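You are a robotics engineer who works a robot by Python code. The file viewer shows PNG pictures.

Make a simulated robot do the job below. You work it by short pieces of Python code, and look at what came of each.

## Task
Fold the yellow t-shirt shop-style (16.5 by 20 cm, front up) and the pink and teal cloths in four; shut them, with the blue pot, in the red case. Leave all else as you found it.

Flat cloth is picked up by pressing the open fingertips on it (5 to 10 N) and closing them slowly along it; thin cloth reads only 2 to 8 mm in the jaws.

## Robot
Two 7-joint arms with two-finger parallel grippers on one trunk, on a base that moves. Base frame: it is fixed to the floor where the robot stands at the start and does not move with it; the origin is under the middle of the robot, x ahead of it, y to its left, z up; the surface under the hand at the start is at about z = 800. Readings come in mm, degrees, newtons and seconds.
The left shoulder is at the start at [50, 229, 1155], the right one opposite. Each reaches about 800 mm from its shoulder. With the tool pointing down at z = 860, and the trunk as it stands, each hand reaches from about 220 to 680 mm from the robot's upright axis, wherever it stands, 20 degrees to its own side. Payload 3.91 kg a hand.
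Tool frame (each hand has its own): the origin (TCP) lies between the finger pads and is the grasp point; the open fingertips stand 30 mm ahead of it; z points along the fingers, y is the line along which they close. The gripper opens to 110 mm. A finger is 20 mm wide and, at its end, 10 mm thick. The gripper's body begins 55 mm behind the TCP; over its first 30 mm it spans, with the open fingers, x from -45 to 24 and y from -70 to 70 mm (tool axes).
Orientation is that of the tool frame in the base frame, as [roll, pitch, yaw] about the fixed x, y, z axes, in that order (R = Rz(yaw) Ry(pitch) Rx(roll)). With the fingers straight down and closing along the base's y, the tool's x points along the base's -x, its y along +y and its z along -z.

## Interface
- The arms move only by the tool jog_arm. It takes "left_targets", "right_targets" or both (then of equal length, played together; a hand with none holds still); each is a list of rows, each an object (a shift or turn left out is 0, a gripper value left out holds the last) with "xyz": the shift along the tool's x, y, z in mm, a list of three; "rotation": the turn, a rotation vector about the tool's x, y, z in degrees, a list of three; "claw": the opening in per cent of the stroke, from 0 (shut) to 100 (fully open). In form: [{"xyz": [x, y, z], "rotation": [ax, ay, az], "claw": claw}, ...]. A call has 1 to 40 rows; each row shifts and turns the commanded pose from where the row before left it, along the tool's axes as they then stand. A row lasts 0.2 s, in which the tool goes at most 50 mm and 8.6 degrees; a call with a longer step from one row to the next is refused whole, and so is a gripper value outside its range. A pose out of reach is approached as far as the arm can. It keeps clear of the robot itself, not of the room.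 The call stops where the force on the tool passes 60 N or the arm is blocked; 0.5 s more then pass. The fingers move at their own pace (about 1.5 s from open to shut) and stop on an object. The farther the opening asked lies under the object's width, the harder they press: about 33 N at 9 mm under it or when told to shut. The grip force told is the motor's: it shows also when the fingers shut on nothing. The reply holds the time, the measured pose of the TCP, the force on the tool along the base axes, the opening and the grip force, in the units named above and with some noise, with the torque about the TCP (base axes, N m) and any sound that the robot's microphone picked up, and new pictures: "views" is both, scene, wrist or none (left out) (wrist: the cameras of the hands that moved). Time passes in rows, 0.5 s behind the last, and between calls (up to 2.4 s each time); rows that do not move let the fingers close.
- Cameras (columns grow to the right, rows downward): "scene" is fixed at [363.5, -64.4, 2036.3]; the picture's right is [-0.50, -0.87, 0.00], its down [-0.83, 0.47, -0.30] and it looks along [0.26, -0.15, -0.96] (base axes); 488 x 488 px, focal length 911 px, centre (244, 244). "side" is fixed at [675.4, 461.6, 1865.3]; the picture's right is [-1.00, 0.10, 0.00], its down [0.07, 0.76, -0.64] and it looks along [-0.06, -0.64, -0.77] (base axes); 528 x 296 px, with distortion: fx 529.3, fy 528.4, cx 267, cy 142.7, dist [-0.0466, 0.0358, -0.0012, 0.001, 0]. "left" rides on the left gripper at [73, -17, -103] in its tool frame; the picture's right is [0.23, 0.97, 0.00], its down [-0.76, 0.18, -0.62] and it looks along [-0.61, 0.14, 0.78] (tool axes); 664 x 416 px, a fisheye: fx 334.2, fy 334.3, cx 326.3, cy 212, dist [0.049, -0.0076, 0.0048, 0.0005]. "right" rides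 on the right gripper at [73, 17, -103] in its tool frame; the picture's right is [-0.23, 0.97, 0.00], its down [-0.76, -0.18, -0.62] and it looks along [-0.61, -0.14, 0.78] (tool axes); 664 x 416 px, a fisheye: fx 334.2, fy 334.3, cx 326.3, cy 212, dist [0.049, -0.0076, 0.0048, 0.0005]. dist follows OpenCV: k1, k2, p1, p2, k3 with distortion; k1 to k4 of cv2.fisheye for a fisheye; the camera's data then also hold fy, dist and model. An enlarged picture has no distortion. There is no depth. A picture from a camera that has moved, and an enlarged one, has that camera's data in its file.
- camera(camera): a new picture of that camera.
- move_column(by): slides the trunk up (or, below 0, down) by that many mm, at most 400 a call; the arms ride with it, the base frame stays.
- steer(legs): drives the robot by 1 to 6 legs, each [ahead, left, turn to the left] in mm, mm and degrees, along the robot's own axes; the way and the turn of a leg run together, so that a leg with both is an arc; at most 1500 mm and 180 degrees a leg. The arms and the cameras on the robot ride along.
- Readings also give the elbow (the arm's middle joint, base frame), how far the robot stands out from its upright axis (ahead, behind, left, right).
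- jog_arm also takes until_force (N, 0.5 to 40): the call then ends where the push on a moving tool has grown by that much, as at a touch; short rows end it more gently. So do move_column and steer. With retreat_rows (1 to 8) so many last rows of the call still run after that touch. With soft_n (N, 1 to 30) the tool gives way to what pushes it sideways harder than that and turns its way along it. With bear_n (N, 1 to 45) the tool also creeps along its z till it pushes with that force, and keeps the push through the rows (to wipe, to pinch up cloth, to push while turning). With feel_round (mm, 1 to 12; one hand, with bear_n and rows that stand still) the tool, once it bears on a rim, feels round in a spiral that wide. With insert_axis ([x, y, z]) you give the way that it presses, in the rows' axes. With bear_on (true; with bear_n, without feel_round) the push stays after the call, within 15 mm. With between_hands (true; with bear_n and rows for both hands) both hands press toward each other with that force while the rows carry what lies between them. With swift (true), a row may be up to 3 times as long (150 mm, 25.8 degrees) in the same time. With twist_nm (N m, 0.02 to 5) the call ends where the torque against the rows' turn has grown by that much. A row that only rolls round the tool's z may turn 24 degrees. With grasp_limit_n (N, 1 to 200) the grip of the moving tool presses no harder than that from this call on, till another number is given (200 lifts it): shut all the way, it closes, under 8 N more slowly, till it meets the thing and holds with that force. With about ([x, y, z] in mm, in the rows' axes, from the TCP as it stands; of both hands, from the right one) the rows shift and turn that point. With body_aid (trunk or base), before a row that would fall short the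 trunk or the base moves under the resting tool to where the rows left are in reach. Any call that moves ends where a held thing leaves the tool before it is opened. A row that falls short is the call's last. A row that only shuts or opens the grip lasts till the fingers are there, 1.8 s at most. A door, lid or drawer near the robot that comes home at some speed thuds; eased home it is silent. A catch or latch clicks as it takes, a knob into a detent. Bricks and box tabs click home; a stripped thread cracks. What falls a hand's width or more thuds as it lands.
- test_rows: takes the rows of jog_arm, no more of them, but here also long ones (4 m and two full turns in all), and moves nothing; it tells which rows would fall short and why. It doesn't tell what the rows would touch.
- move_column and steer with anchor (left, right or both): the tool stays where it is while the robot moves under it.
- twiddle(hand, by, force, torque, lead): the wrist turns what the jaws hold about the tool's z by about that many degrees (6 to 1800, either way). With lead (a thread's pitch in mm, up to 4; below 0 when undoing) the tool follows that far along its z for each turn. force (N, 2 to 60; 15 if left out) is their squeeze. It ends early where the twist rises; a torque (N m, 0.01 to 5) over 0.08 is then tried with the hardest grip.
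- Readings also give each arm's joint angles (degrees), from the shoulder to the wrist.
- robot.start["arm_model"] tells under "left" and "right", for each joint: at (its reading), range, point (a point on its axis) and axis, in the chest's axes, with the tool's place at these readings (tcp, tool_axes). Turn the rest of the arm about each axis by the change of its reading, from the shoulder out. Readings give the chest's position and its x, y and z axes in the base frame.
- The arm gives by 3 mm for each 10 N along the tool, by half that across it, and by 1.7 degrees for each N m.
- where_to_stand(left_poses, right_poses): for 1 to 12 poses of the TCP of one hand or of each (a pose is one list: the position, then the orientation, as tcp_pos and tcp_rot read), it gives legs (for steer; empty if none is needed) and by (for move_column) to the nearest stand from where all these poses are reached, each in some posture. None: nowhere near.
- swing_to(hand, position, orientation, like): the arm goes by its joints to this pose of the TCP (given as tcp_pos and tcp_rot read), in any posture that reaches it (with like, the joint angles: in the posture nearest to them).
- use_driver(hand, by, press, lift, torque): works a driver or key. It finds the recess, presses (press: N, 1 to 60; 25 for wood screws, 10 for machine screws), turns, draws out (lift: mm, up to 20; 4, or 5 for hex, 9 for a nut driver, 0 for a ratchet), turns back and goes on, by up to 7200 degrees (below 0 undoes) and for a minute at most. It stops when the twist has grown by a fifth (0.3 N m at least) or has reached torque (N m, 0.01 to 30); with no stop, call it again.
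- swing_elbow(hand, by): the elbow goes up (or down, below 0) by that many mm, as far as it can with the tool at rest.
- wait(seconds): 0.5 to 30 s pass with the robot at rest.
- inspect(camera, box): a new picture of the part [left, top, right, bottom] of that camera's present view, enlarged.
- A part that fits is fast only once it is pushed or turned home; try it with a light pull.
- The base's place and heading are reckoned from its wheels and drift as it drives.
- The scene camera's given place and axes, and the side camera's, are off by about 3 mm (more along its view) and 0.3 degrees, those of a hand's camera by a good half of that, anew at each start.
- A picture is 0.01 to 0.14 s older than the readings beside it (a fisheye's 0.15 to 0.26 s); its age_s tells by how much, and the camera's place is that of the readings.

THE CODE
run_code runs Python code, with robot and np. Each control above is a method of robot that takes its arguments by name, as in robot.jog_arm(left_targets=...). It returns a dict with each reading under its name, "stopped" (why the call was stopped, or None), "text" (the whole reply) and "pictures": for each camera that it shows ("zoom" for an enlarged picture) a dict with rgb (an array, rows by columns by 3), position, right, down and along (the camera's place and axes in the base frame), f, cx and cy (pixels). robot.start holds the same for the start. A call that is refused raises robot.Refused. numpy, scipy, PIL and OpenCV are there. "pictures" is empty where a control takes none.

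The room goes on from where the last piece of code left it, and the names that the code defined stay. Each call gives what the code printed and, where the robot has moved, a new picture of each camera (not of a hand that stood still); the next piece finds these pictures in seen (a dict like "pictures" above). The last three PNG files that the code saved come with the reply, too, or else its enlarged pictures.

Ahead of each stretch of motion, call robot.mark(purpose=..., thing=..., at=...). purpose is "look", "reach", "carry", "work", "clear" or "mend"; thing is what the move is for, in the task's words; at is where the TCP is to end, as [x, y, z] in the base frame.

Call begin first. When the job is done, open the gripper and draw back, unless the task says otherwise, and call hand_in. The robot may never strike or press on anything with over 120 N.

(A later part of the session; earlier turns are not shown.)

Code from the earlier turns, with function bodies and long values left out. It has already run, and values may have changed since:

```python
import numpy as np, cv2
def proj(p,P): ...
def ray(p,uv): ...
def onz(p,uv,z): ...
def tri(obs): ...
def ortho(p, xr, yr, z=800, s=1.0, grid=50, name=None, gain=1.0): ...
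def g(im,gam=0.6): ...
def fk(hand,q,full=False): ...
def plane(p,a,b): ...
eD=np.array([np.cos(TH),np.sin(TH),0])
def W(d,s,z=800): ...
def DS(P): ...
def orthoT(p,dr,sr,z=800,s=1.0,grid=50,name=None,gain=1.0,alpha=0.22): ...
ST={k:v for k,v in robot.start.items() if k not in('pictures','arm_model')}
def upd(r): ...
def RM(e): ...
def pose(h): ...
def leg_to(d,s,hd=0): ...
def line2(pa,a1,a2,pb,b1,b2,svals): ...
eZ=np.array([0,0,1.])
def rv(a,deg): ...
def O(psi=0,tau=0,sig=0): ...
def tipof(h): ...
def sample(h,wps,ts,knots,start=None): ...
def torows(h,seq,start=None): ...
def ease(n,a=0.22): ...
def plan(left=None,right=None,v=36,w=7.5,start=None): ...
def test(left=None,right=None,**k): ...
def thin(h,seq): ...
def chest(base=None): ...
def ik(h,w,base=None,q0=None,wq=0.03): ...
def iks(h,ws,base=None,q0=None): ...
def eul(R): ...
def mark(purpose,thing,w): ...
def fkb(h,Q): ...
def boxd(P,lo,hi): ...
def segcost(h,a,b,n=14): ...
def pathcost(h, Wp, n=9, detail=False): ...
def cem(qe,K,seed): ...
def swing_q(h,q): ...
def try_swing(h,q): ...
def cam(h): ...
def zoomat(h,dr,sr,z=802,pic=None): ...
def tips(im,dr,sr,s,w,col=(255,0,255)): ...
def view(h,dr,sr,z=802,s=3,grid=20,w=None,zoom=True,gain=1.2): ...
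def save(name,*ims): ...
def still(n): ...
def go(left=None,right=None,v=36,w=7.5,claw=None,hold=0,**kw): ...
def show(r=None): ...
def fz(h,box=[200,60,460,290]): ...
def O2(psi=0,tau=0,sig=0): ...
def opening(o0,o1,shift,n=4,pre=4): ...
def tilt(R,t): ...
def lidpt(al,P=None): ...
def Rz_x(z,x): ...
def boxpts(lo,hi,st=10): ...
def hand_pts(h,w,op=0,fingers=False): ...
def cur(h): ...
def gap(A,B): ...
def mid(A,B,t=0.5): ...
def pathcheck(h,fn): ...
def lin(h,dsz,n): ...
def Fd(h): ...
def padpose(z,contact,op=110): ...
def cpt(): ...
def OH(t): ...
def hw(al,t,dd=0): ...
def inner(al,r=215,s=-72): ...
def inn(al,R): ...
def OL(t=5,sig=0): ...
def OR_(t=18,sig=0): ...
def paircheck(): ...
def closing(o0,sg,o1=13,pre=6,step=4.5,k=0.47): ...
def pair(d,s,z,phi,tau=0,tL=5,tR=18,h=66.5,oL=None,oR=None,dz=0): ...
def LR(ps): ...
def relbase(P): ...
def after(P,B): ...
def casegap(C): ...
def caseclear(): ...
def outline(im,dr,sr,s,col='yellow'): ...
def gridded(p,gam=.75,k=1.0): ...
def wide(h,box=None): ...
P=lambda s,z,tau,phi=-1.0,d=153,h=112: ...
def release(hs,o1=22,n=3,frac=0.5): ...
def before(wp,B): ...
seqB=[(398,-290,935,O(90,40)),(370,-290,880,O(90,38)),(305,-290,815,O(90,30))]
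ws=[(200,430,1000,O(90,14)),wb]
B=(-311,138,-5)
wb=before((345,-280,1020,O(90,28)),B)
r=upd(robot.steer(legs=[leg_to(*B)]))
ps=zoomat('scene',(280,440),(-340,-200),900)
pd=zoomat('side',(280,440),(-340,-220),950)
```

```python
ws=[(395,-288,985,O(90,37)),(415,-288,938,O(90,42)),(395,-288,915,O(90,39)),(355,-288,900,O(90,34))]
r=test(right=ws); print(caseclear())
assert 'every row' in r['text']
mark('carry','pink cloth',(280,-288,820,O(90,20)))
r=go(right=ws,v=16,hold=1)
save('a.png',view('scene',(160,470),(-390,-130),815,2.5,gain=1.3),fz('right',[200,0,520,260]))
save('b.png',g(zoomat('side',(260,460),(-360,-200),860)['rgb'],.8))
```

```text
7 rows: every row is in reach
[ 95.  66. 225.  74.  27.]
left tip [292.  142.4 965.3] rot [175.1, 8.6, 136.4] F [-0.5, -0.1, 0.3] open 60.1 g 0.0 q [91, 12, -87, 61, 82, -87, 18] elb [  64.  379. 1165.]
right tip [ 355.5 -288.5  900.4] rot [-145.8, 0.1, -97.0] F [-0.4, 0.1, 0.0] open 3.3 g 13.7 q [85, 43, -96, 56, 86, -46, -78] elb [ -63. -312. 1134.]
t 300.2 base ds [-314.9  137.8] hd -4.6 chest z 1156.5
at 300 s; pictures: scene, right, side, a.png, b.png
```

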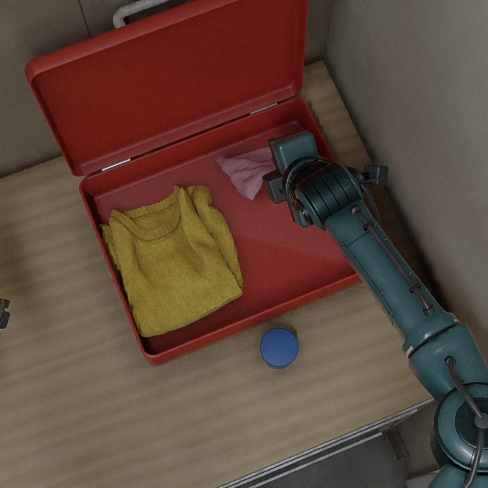

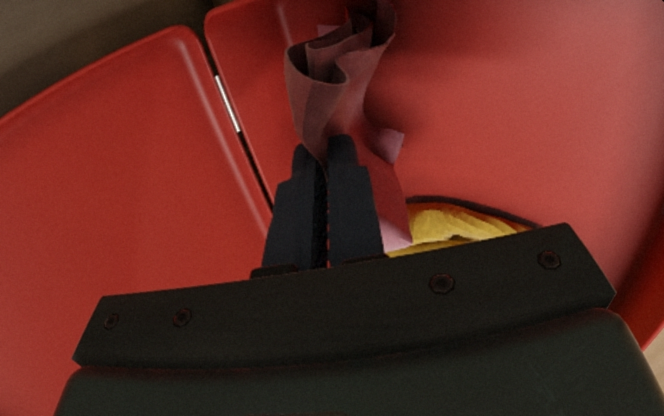

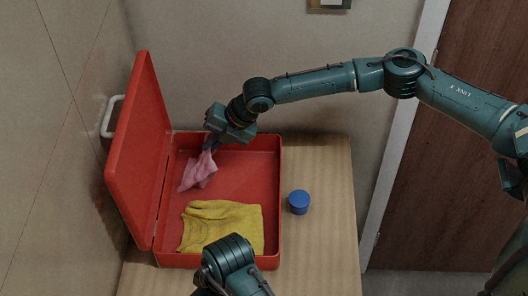

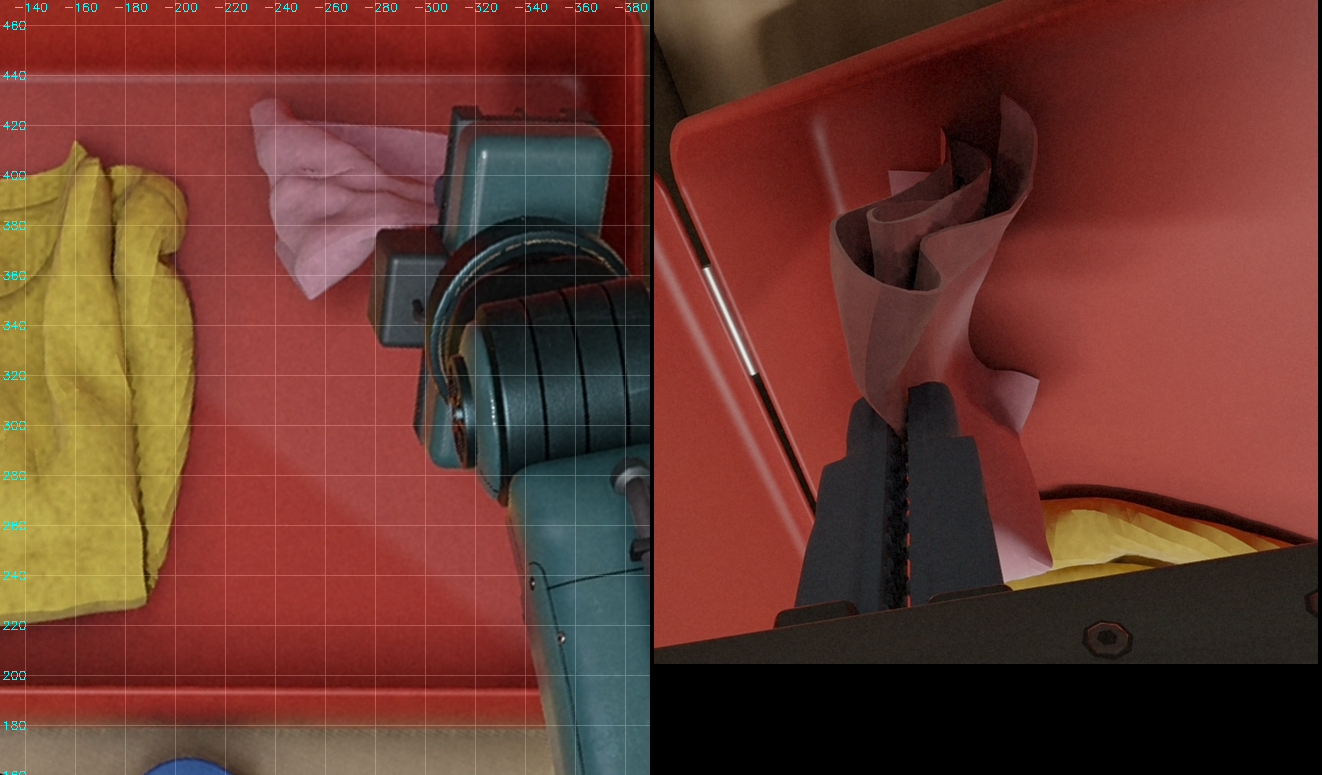

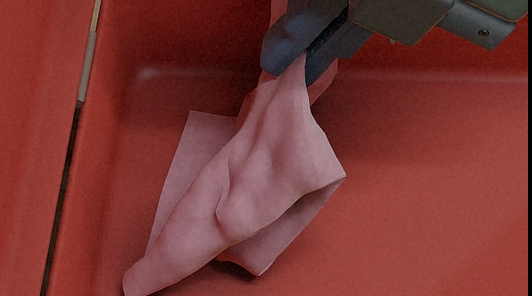

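```python
ws=[(335,-288,890,O(90,30)),(305,-288,872,O(90,25))]
r=test(right=ws); print(caseclear()); iks('right',ws+[(255,-288,820,O(90,14))],q0=np.array(ST['right_joint angles']))
r=go(right=ws,v=12,hold=1)
save('a.png',view('scene',(160,470),(-390,-130),815,2.5,gain=1.3),fz('right',[200,0,520,260]))
save('b.png',g(zoomat('side',(240,460),(-360,-200),840)['rgb'],.8))
```

```text
3 rows: every row is in reach
[ 58.  98. 218.  71. 100.]
right [ 335 -288  890] err 0.0 [85, 45, -97, 59, 86, -50, -77] elb [ -69. -318. 1135.]
right [ 305 -288  872] err 0.0 [85, 47, -99, 64, 86, -53, -76] elb [ -79. -328. 1134.]
right [ 255 -288  820] err 0.0 [82, 48, -101, 65, 89, -59, -76] elb [ -83. -329. 1122.]
left tip [292.  142.4 965.2] rot [175.1, 8.6, 136.4] F [-0.5, -0.2, 0.2] open 60.1 g 0.0 q [91, 12, -87, 61, 82, -87, 18] elb [  64.  379. 1165.]
right tip [ 304.5 -287.2  871.7] rot [-155.2, 0.0, -97.0] F [-0.3, 0.3, 0.5] open 3.3 g 13.7 q [86, 47, -99, 64, 87, -53, -76] elb [ -79. -327. 1136.]
t 302.2 base ds [-315.   137.9] hd -4.6 chest z 1156.9
at 302 s; pictures: scene, right, side, a.png, b.png
```

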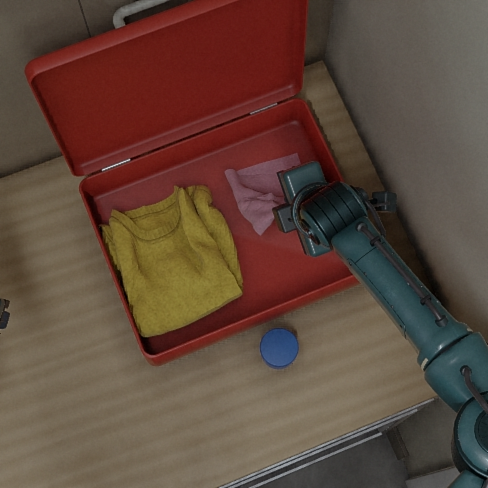

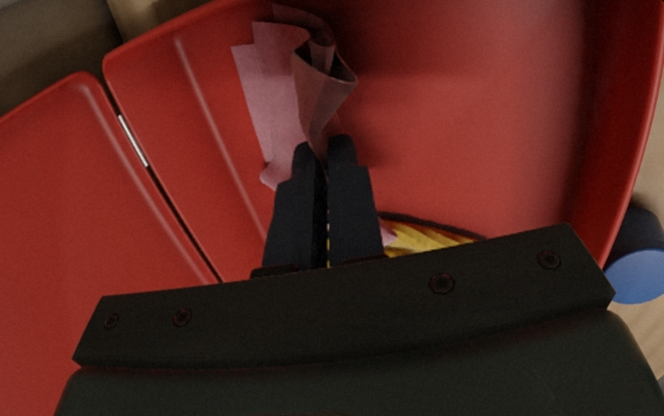

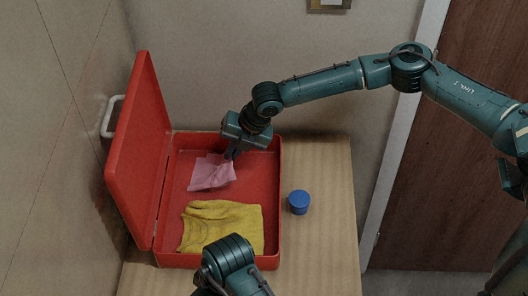

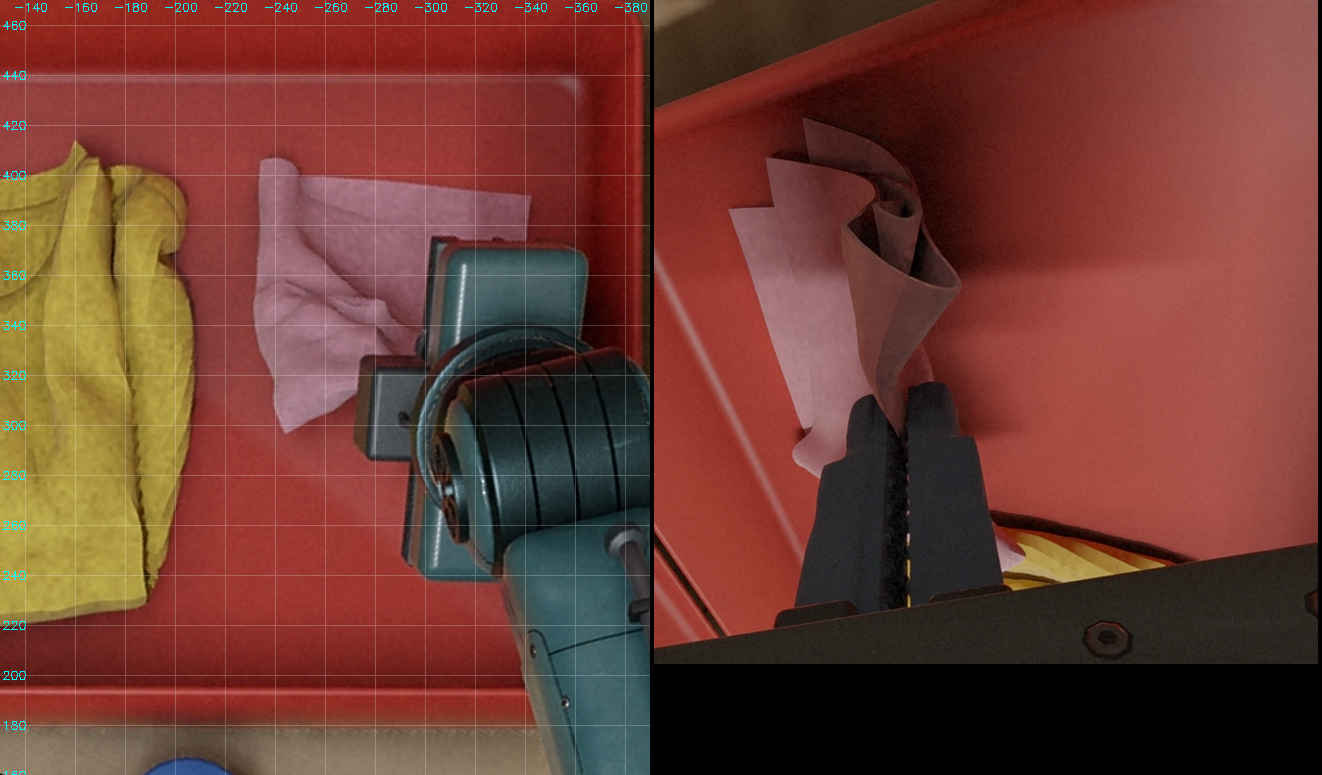

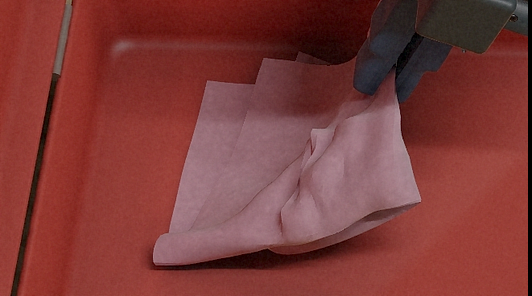

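```python
ws=[(282,-288,846,O(90,19)),(264,-288,824,O(90,14)),(250,-288,816,O(90,12))]
r=test(right=ws); print(caseclear())
r=go(right=ws,v=12,hold=1,until_force=6)
save('a.png',view('scene',(160,470),(-390,-130),812,2.5,gain=1.3),fz('right',[200,0,520,260]))
save('b.png',g(zoomat('side',(200,420),(-360,-200),825)['rgb'],.8))
```

```text
3 rows: every row is in reach
[ 16. 144. 206.  59. 134.]
left tip [292.  142.5 965.3] rot [175.1, 8.6, 136.4] F [-0.5, -0.2, 0.1] open 60.1 g 0.0 q [91, 12, -87, 61, 82, -87, 18] elb [  64.  379. 1165.]
right tip [ 250.1 -288.   816.7] rot [-167.8, 0.0, -97.0] F [0.1, 0.8, 1.5] open 3.3 g 13.5 q [82, 47, -100, 64, 89, -61, -77] elb [ -81. -327. 1120.]
t 305.8 base ds [-314.9  137.8] hd -4.6 chest z 1156.9
at 306 s; pictures: scene, right, side, a.png, b.png
```

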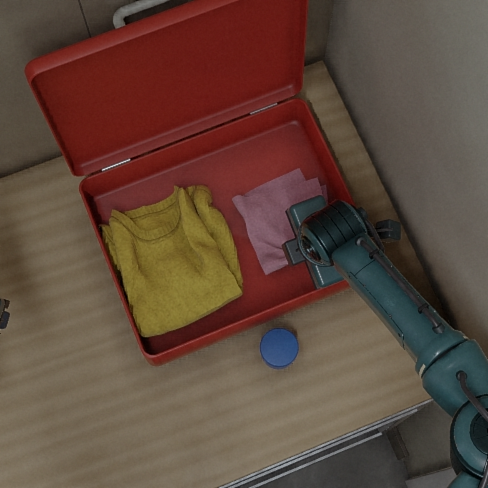

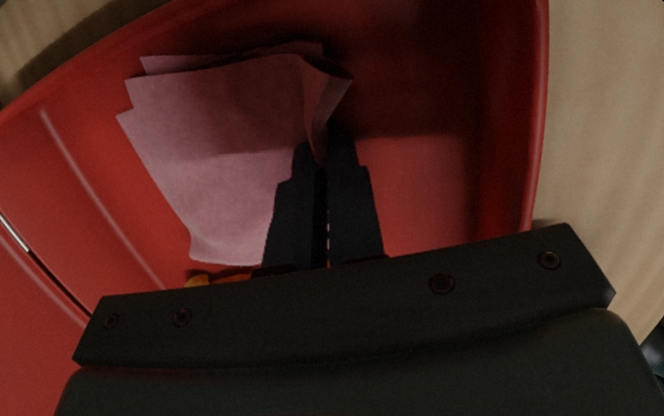

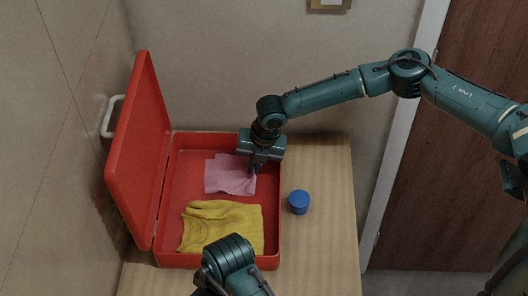

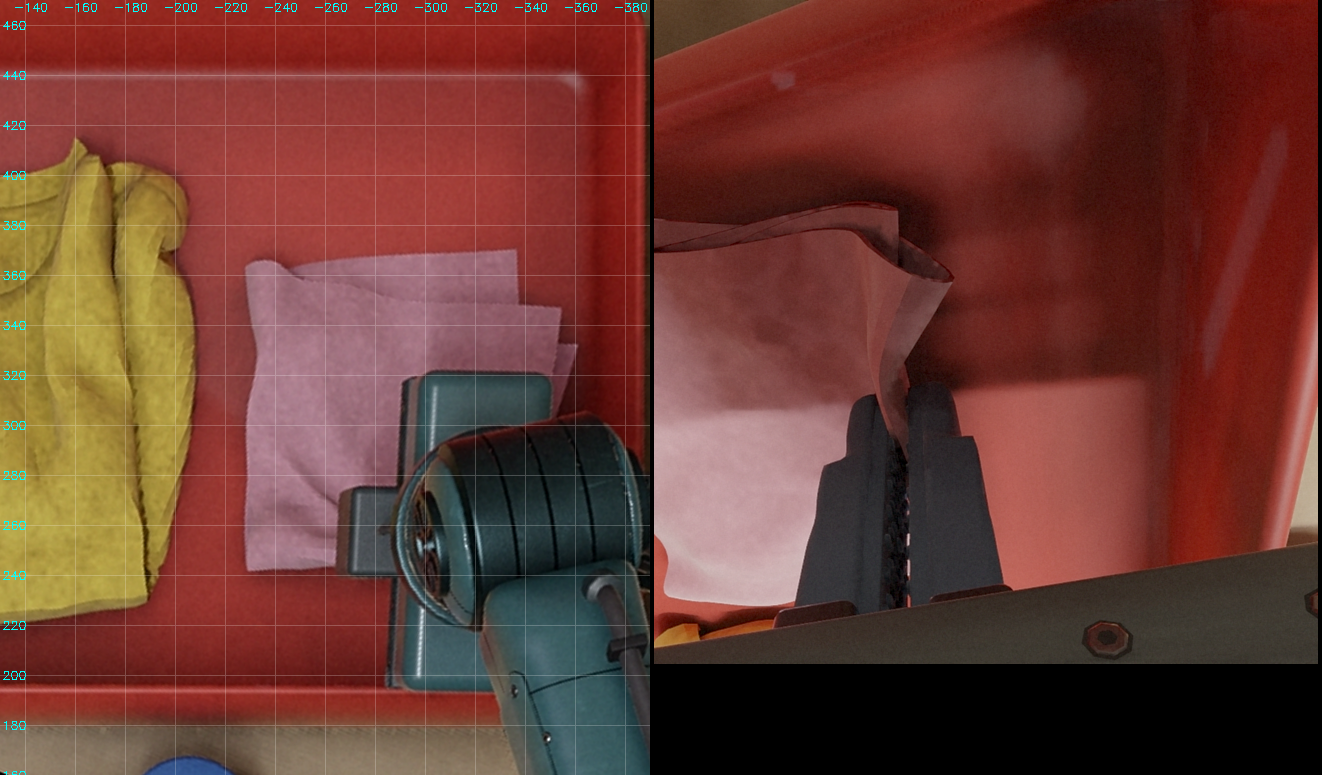

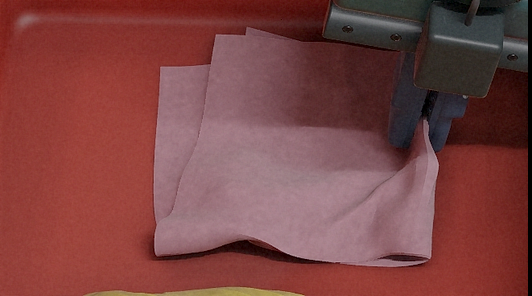

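```python
R=pose('right')[1]; sg=-np.sign(R[:,1]@eD)
rows=opening(5,26,sg*10,n=3,pre=0)+still(2)
mark('clear','pink cloth',(200,-200,960,O(60,10)))
r=upd(robot.jog_arm(right_targets=rows)); show(r)
t=tipof('right')
ws=[(t[0]-5,t[1],825,None),(t[0]-16,t[1],838,None),(225,-275,900,O(85,12)),(215,-130,975,O(50,10),40)]
r=test(right=ws); print(caseclear()); iks('right',ws[2:],q0=np.array(ST['right_joint angles']))
```

```text
left tip [292.  142.4 965.2] rot [175.1, 8.6, 136.4] F [-0.5, -0.2, 0.2] open 60.1 g 0.1 q [91, 12, -87, 61, 82, -87, 18] elb [  64.  379. 1165.]
right tip [ 240.6 -288.3  813.7] rot [-167.8, 0.0, -97.0] F [-0.2, 0.2, 0.0] open 25.7 g 0.1 q [81, 49, -100, 67, 88, -60, -76] elb [ -89. -333. 1120.]
t 306.9 base ds [-315.   137.9] hd -4.6 chest z 1156.9
10 rows: every row is in reach
[  8. 171. 118.  61. 171.]
right [ 225 -275  900] err 0.0 [91, 54, -99, 78, 88, -71, -65] elb [-109. -351. 1156.]
right [ 215 -130  975] err 0.0 [100, 43, -98, 89, 90, -81, -9] elb [ -64. -311. 1195.]
at 307 s; pictures: scene, right, side
```

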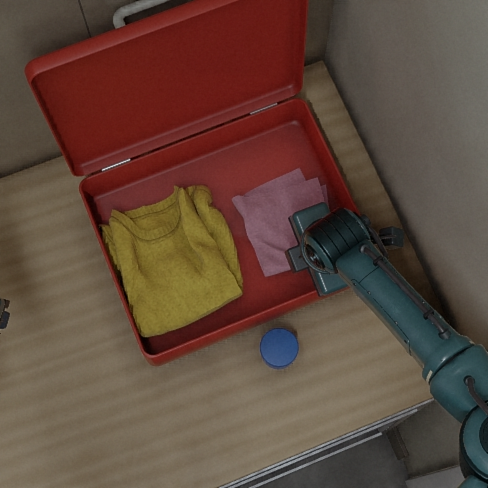

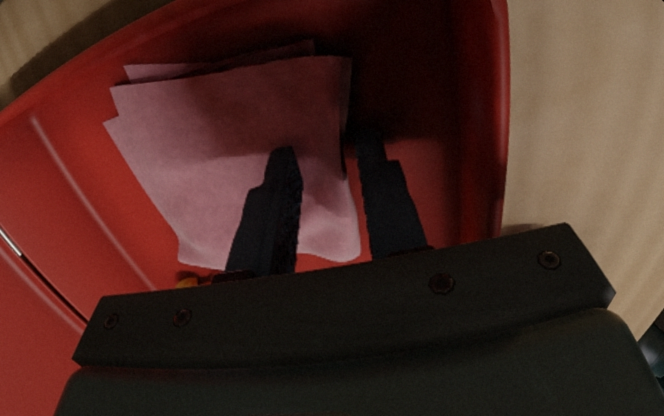

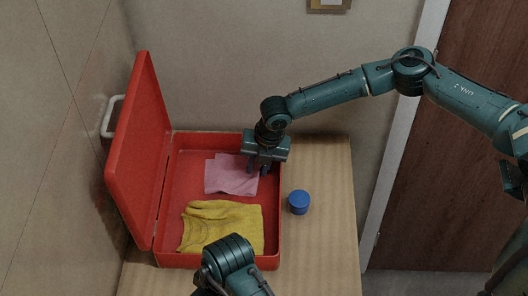

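```python
ws=[(t[0],t[1],840,None),(285,-270,915,O(88,10),40)]
r=go(right=ws,v=24,hold=1)
im=orthoT(wide('right'),(180,420),(-390,-180),810,3,20,None,1.7)
save('a.png',im)
save('b.png',g(zoomat('side',(200,420),(-360,-200),825)['rgb'],.8))
```

```text
left tip [292.1 142.5 965.4] rot [175.0, 8.6, 136.4] F [-0.5, -0.3, 0.2] open 60.1 g 0.0 q [92, 12, -87, 61, 82, -87, 18] elb [  64.  379. 1165.]
right tip [ 285.1 -269.6  915.2] rot [-170.0, 0.4, -98.9] F [-0.4, 0.6, 0.1] open 39.6 g 0.1 q [91, 40, -98, 55, 93, -75, -78] elb [ -52. -301. 1158.]
t 308.7 base ds [-314.9  137.8] hd -4.6 chest z 1156.2
at 309 s; pictures: scene, right, side, a.png, b.png
```

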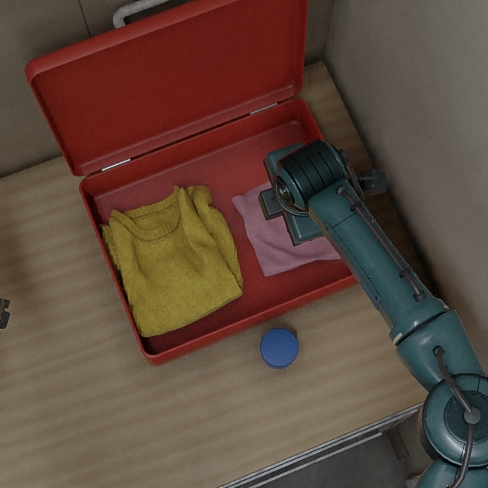

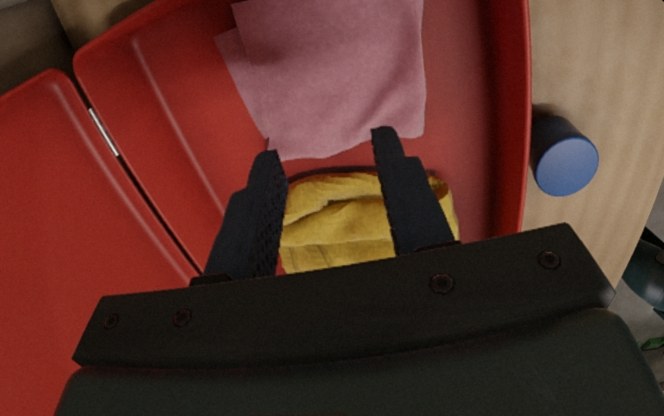

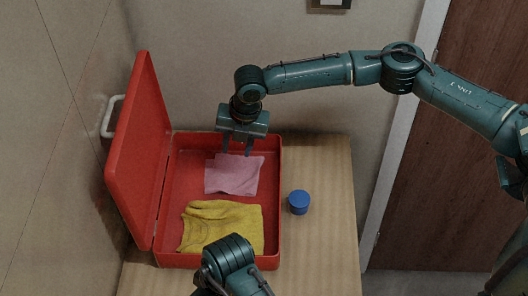

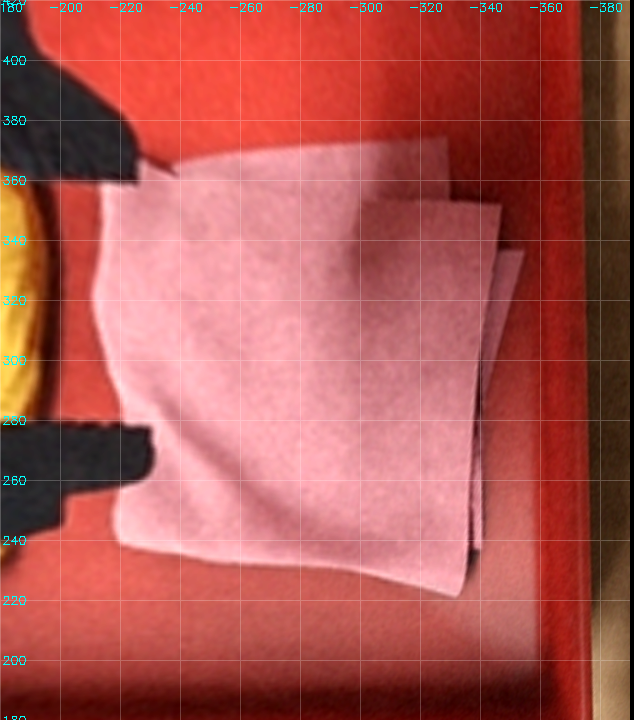

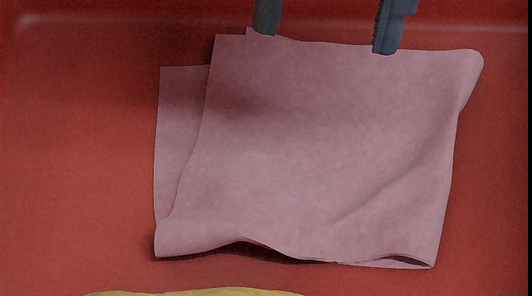

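```python
w0=(306,-283,828,O(88,22),0)
wsl=[(306,-283,814,O(88,22)),(350,-283,816,O(88,32)),(394,-283,818,O(88,41))]
r=test(right=[w0]+wsl); print(caseclear())
assert 'every row' in r['text']
mark('work','pink cloth',wsl[-1])
r=go(right=[(300,-279,870,O(88,18),12),w0],v=14)
r=upd(robot.jog_arm(right_targets=lin('right',(0,0,-8),2)+still(5),bear_n=3.5)); show(r)
```

```text
7 rows: every row is in reach
[ 27.  28. 198.  15.  47.]
left tip [292.  142.4 965.2] rot [175.1, 8.6, 136.4] F [-0.4, 0.0, 0.0] open 60.1 g 0.0 q [91, 12, -87, 62, 82, -86, 18] elb [  64.  380. 1166.]
right tip [ 305.5 -284.1  828.3] rot [-158.5, 0.4, -98.7] F [-0.1, 0.4, 0.3] open 0.0 g 25.9 q [80, 42, -97, 56, 87, -53, -77] elb [ -64. -309. 1114.]
t 311.0 base ds [-314.9  137.8] hd -4.6 chest z 1159.1
left tip [291.9 142.5 965.3] rot [175.1, 8.6, 136.4] F [-0.5, -0.1, 0.1] open 60.1 g 0.0 q [91, 12, -87, 62, 82, -86, 18] elb [  64.  380. 1166.]
right tip [ 308.6 -283.1  813.7] rot [-158.5, 0.4, -98.7] F [-0.8, 0.3, 1.4] open 0.0 g 25.7 q [78, 41, -97, 53, 87, -52, -78] elb [ -60. -302. 1106.]
t 312.6 base ds [-314.9  137.8] hd -4.6 chest z 1159.1
at 313 s; pictures: scene, right, side
```

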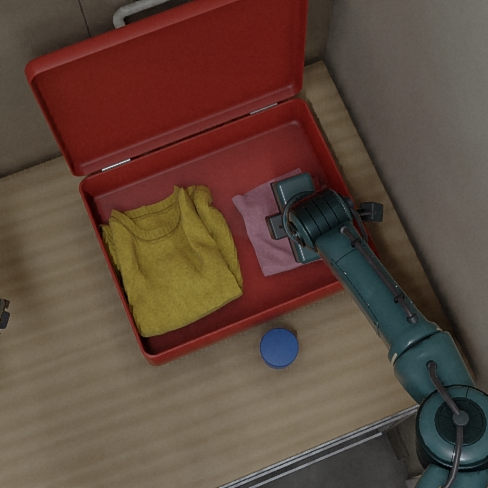

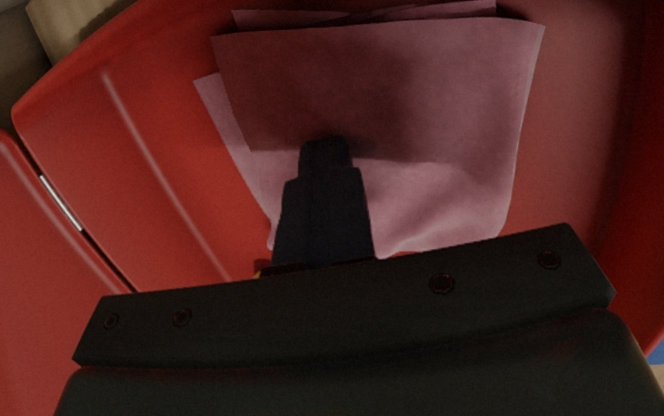

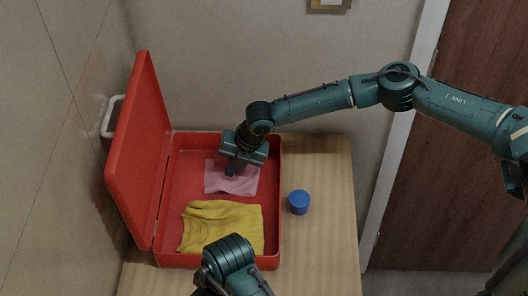

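```python
wsl=[(348,-283,814.5,O(88,31)),(388,-283,816,O(88,40))]
r=go(right=wsl,v=9,hold=1,bear_n=3.5)
save('a.png',view('scene',(160,470),(-390,-130),812,2.5,gain=1.3),fz('right',[120,0,560,300]))
save('b.png',g(zoomat('side',(280,470),(-360,-200),825)['rgb'],.8))
```

```text
left tip [292.  142.4 965.3] rot [175.1, 8.6, 136.4] F [-0.4, -0.1, 0.1] open 60.1 g 0.1 q [91, 12, -87, 62, 82, -86, 18] elb [  64.  380. 1166.]
right tip [ 386.8 -284.   819. ] rot [-139.8, 1.4, -98.7] F [-0.7, 0.1, 0.2] open 0.0 g 26.2 q [72, 34, -90, 40, 86, -32, -85] elb [ -41. -271. 1078.]
t 315.8 base ds [-314.9  137.8] hd -4.6 chest z 1159.1
at 316 s; pictures: scene, right, side, a.png, b.png
```

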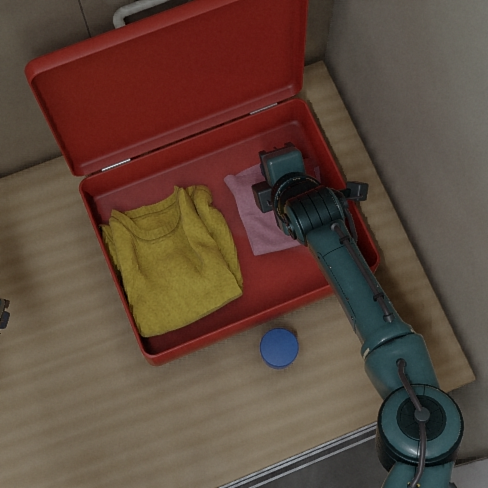

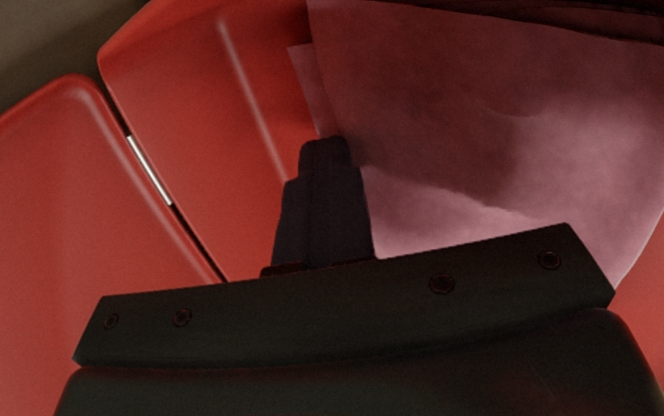

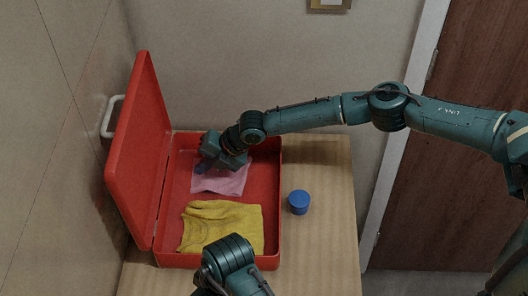

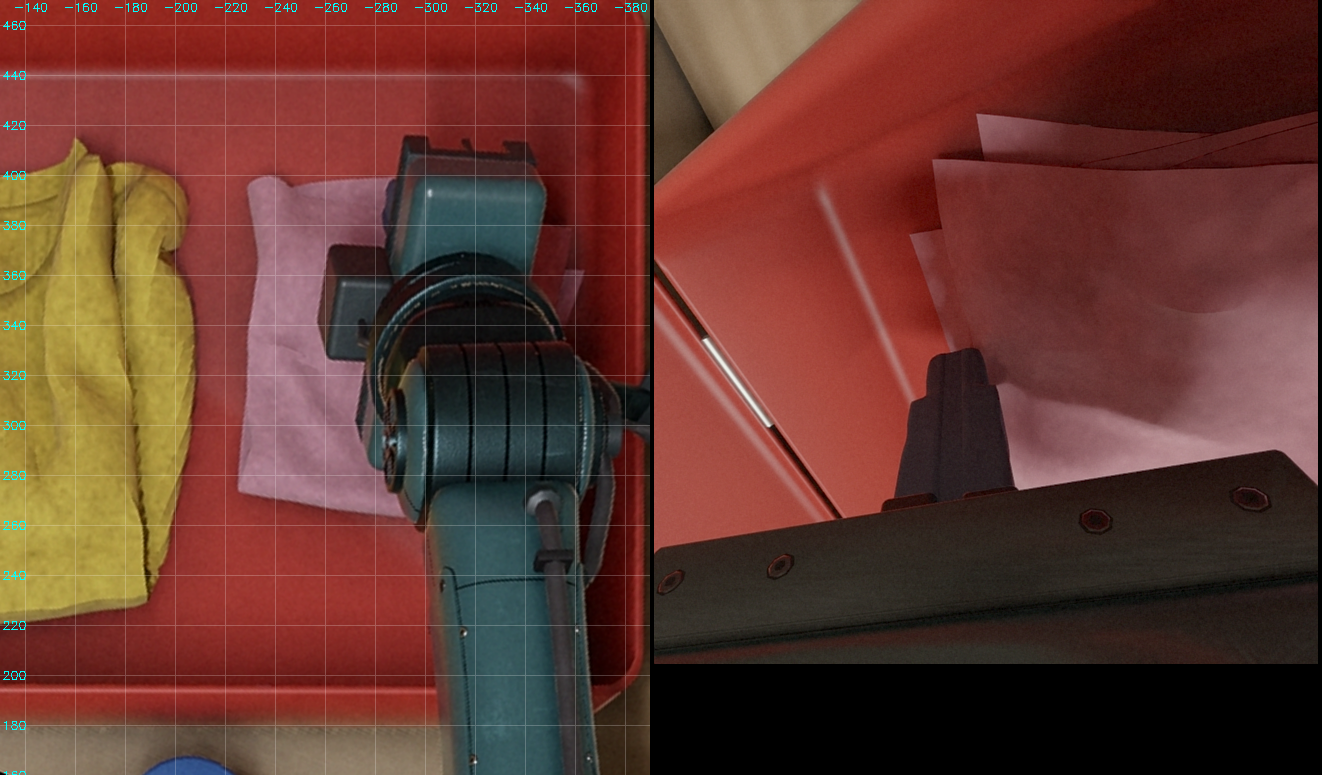

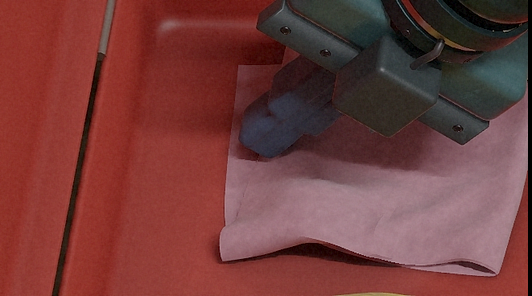

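```python
Rq_=O(88,24)
ws=[(372,-283,836,O(88,37)),(312,-283,836,O(88,25)),(297,-283,819,Rq_)]
r=test(right=ws+[(297,-283,812,Rq_),(352,-283,812,Rq_)]); print(caseclear())
assert 'every row' in r['text']
mark('mend','pink cloth',(352,-283,812,Rq_))
r=go(right=ws,v=20)
r=upd(robot.jog_arm(right_targets=lin('right',(0,0,-4),1)+still(5)+lin('right',(52,0,0),10)+still(1),bear_n=6)); show(r)
save('a.png',view('scene',(160,470),(-390,-130),812,2.5,gain=1.3),fz('right',[120,0,560,300]))
save('b.png',g(zoomat('side',(280,470),(-360,-200),825)['rgb'],.8))
```

```text
6 rows: every row is in reach
[ 16.  58. 199.  35.  72.]
left tip [291.9 142.4 965.3] rot [175.1, 8.6, 136.4] F [-0.3, -0.1, 0.1] open 60.1 g 0.0 q [91, 12, -87, 62, 82, -86, 18] elb [  64.  380. 1166.]
right tip [ 296.3 -282.9  818.9] rot [-155.9, 0.7, -98.8] F [-0.4, 0.1, 0.3] open 0.0 g 25.4 q [76, 46, -94, 62, 82, -50, -73] elb [ -79. -322. 1104.]
t 317.6 base ds [-314.9  137.8] hd -4.6 chest z 1159.1
left tip [291.8 142.5 965.6] rot [175.0, 8.6, 136.4] F [-0.3, -0.2, 0.1] open 60.1 g 0.1 q [91, 12, -87, 62, 82, -86, 18] elb [  64.  379. 1166.]
right tip [ 348.6 -282.1  814.6] rot [-155.8, 0.7, -98.8] F [-0.7, 0.2, 1.4] open 0.0 g 25.7 q [75, 32, -89, 36, 88, -52, -88] elb [ -32. -263. 1089.]
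t 321.3 base ds [-314.9  137.8] hd -4.6 chest z 1159.1
at 321 s; pictures: scene, right, side, a.png, b.png
```

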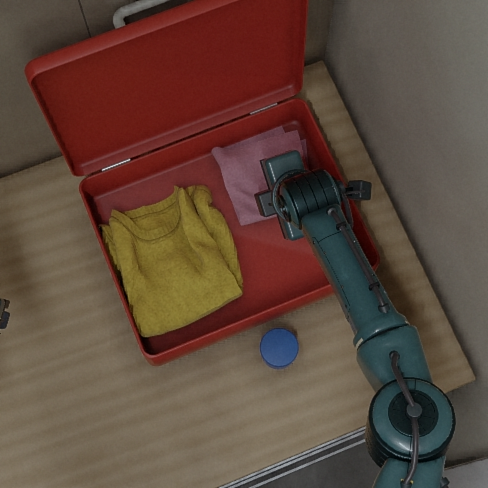

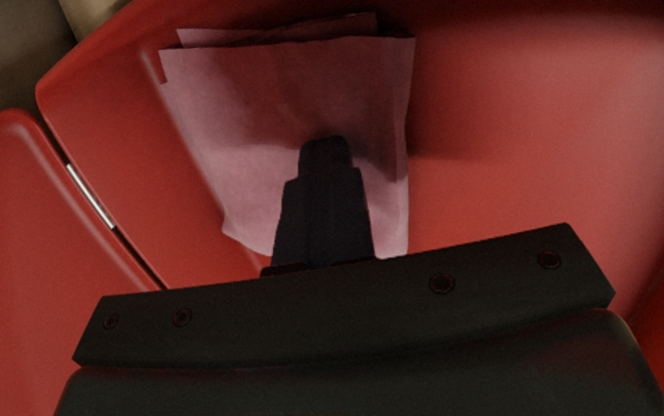

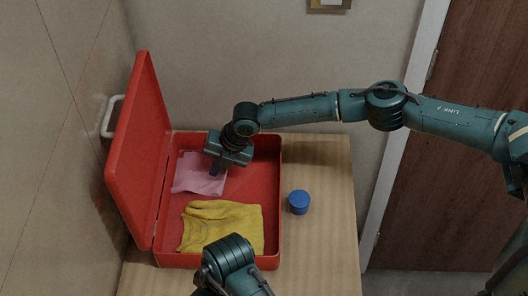

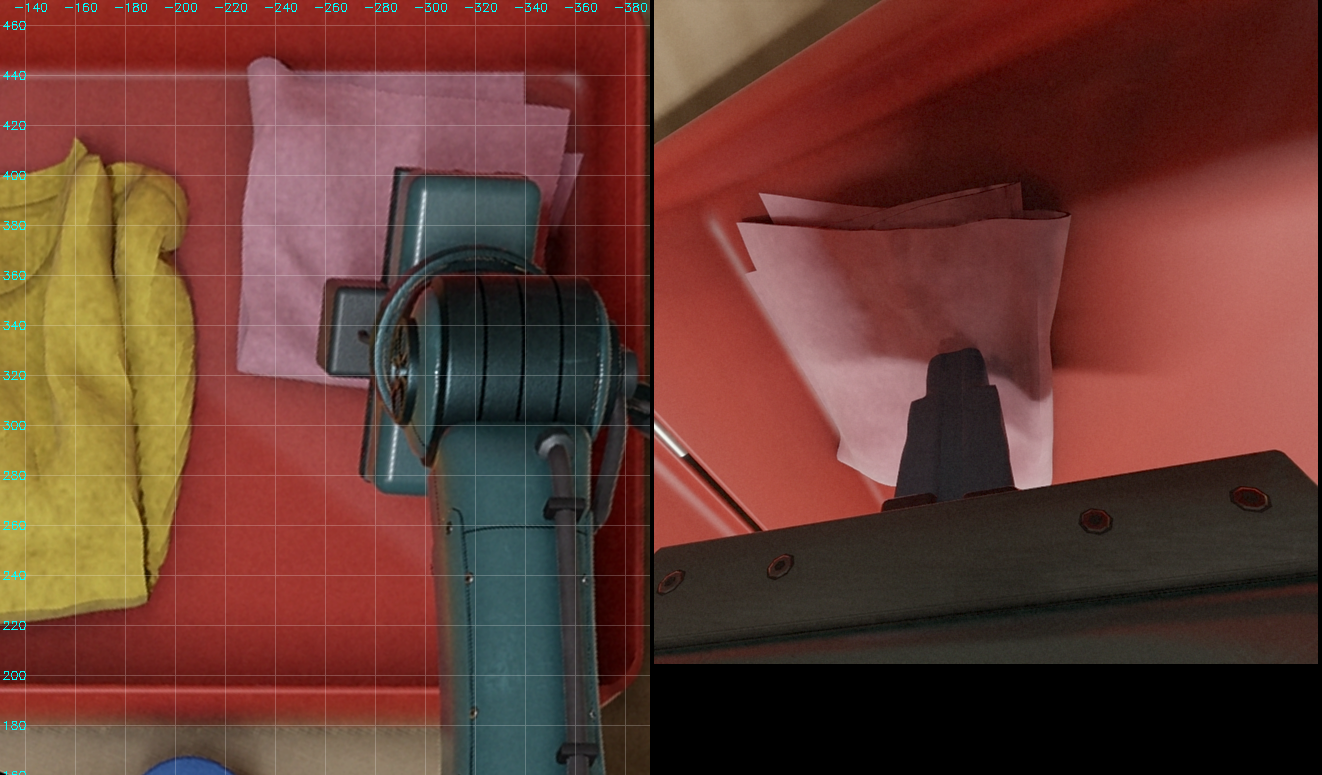

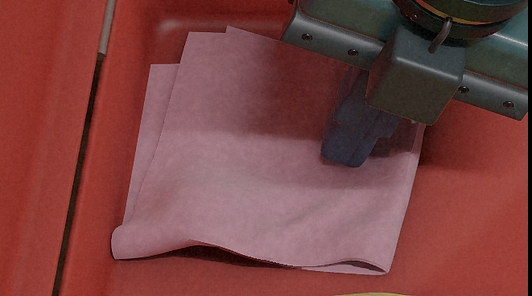

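```python
B=(-311,535,0)
t=tipof('right')
wR=before((290,580,930,O2(-14,17),36),B); wL=before((190,770,1000,O(-70,8),40),B)
print(np.round(wR[:3]),np.round(wL[:3]))
wr=[(t[0]-4,t[1],850,None),(320,-220,935,O(70,20)),wR]
wl=[(285,165,972,None),(260,220,985,mid(pose('left')[1],wL[3],.4)),wL]
r=test(left=wl,right=wr); print(paircheck().min(0)); print(caseclear())
```

```text
[288. 135. 930.] [ 203.  332. 1000.]
20 rows: every row is in reach
[72.  0. 70. 14. 68.]
[64. 87. 57. 46. 80.]
at 321 s; pictures: scene, side
```

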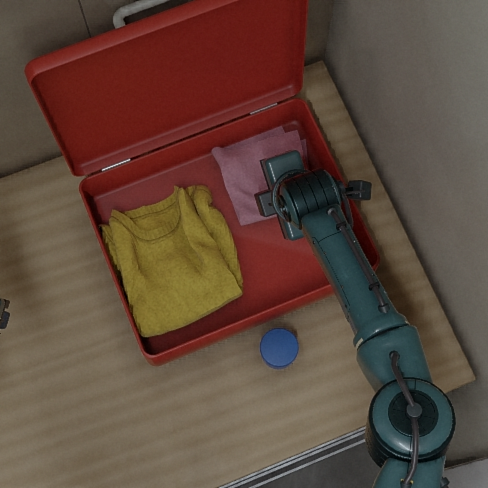

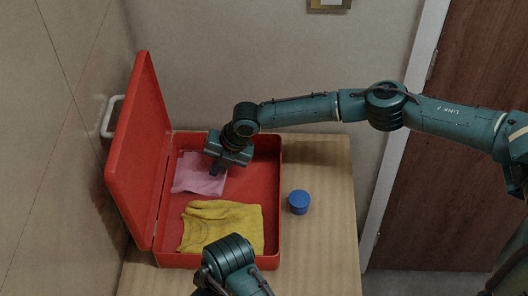

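```python
mark('reach','teal cloth',(290,580,930,O2(-14,17)))
r=go(left=wl,right=wr)
r=upd(robot.steer(legs=[leg_to(*B)])); show(r)
save('a.png',outline(view('scene',(160,470),(-390,-10),812,2.5,gain=1.3),None,None,2.5,'pink'))
save('b.png',view('right',(270,540),(470,710),806,2.6,gain=1.1),view('left',(270,540),(470,710),806,2.6,gain=1.1))
save('c.png',g(zoomat('right',(280,400),(520,660),810)['rgb'],.8))
```

```text
left tip [ 203.2  331.7 1000. ] rot [172.8, 2.8, 98.4] F [-0.2, -0.5, 0.0] open 40.3 g 0.1 q [94, 50, -85, 100, 88, -92, -20] elb [ -13.  567. 1177.]
right tip [288.7 134.4 930.5] rot [179.8, 17.0, 154.2] F [-0.4, 0.3, 0.1] open 36.0 g 0.0 q [88, -6, -90, 50, 72, -83, 71] elb [  25.  -68. 1147.]
t 325.6 base ds [-315.   137.9] hd -4.6 chest z 1159.2
left tip [197.5 779.4 999.4] rot [172.8, 2.8, 103.0] F [-0.2, -0.2, 0.0] open 40.3 g 0.0 q [94, 50, -85, 100, 88, -92, -20] elb [ -38.  996. 1177.]
right tip [298.2 588.7 930.4] rot [179.8, 17.1, 158.8] F [-0.2, 0.3, 0.0] open 36.0 g 0.0 q [88, -6, -90, 50, 72, -83, 71] elb [  51.  366. 1147.]
t 329.9 base ds [-302.2  543. ] hd -0.5 chest z 1159.2
rect [135. 139.] angle 3.4 fill 0.84
at 330 s; pictures: scene, right, left, side, a.png, b.png, c.png
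```

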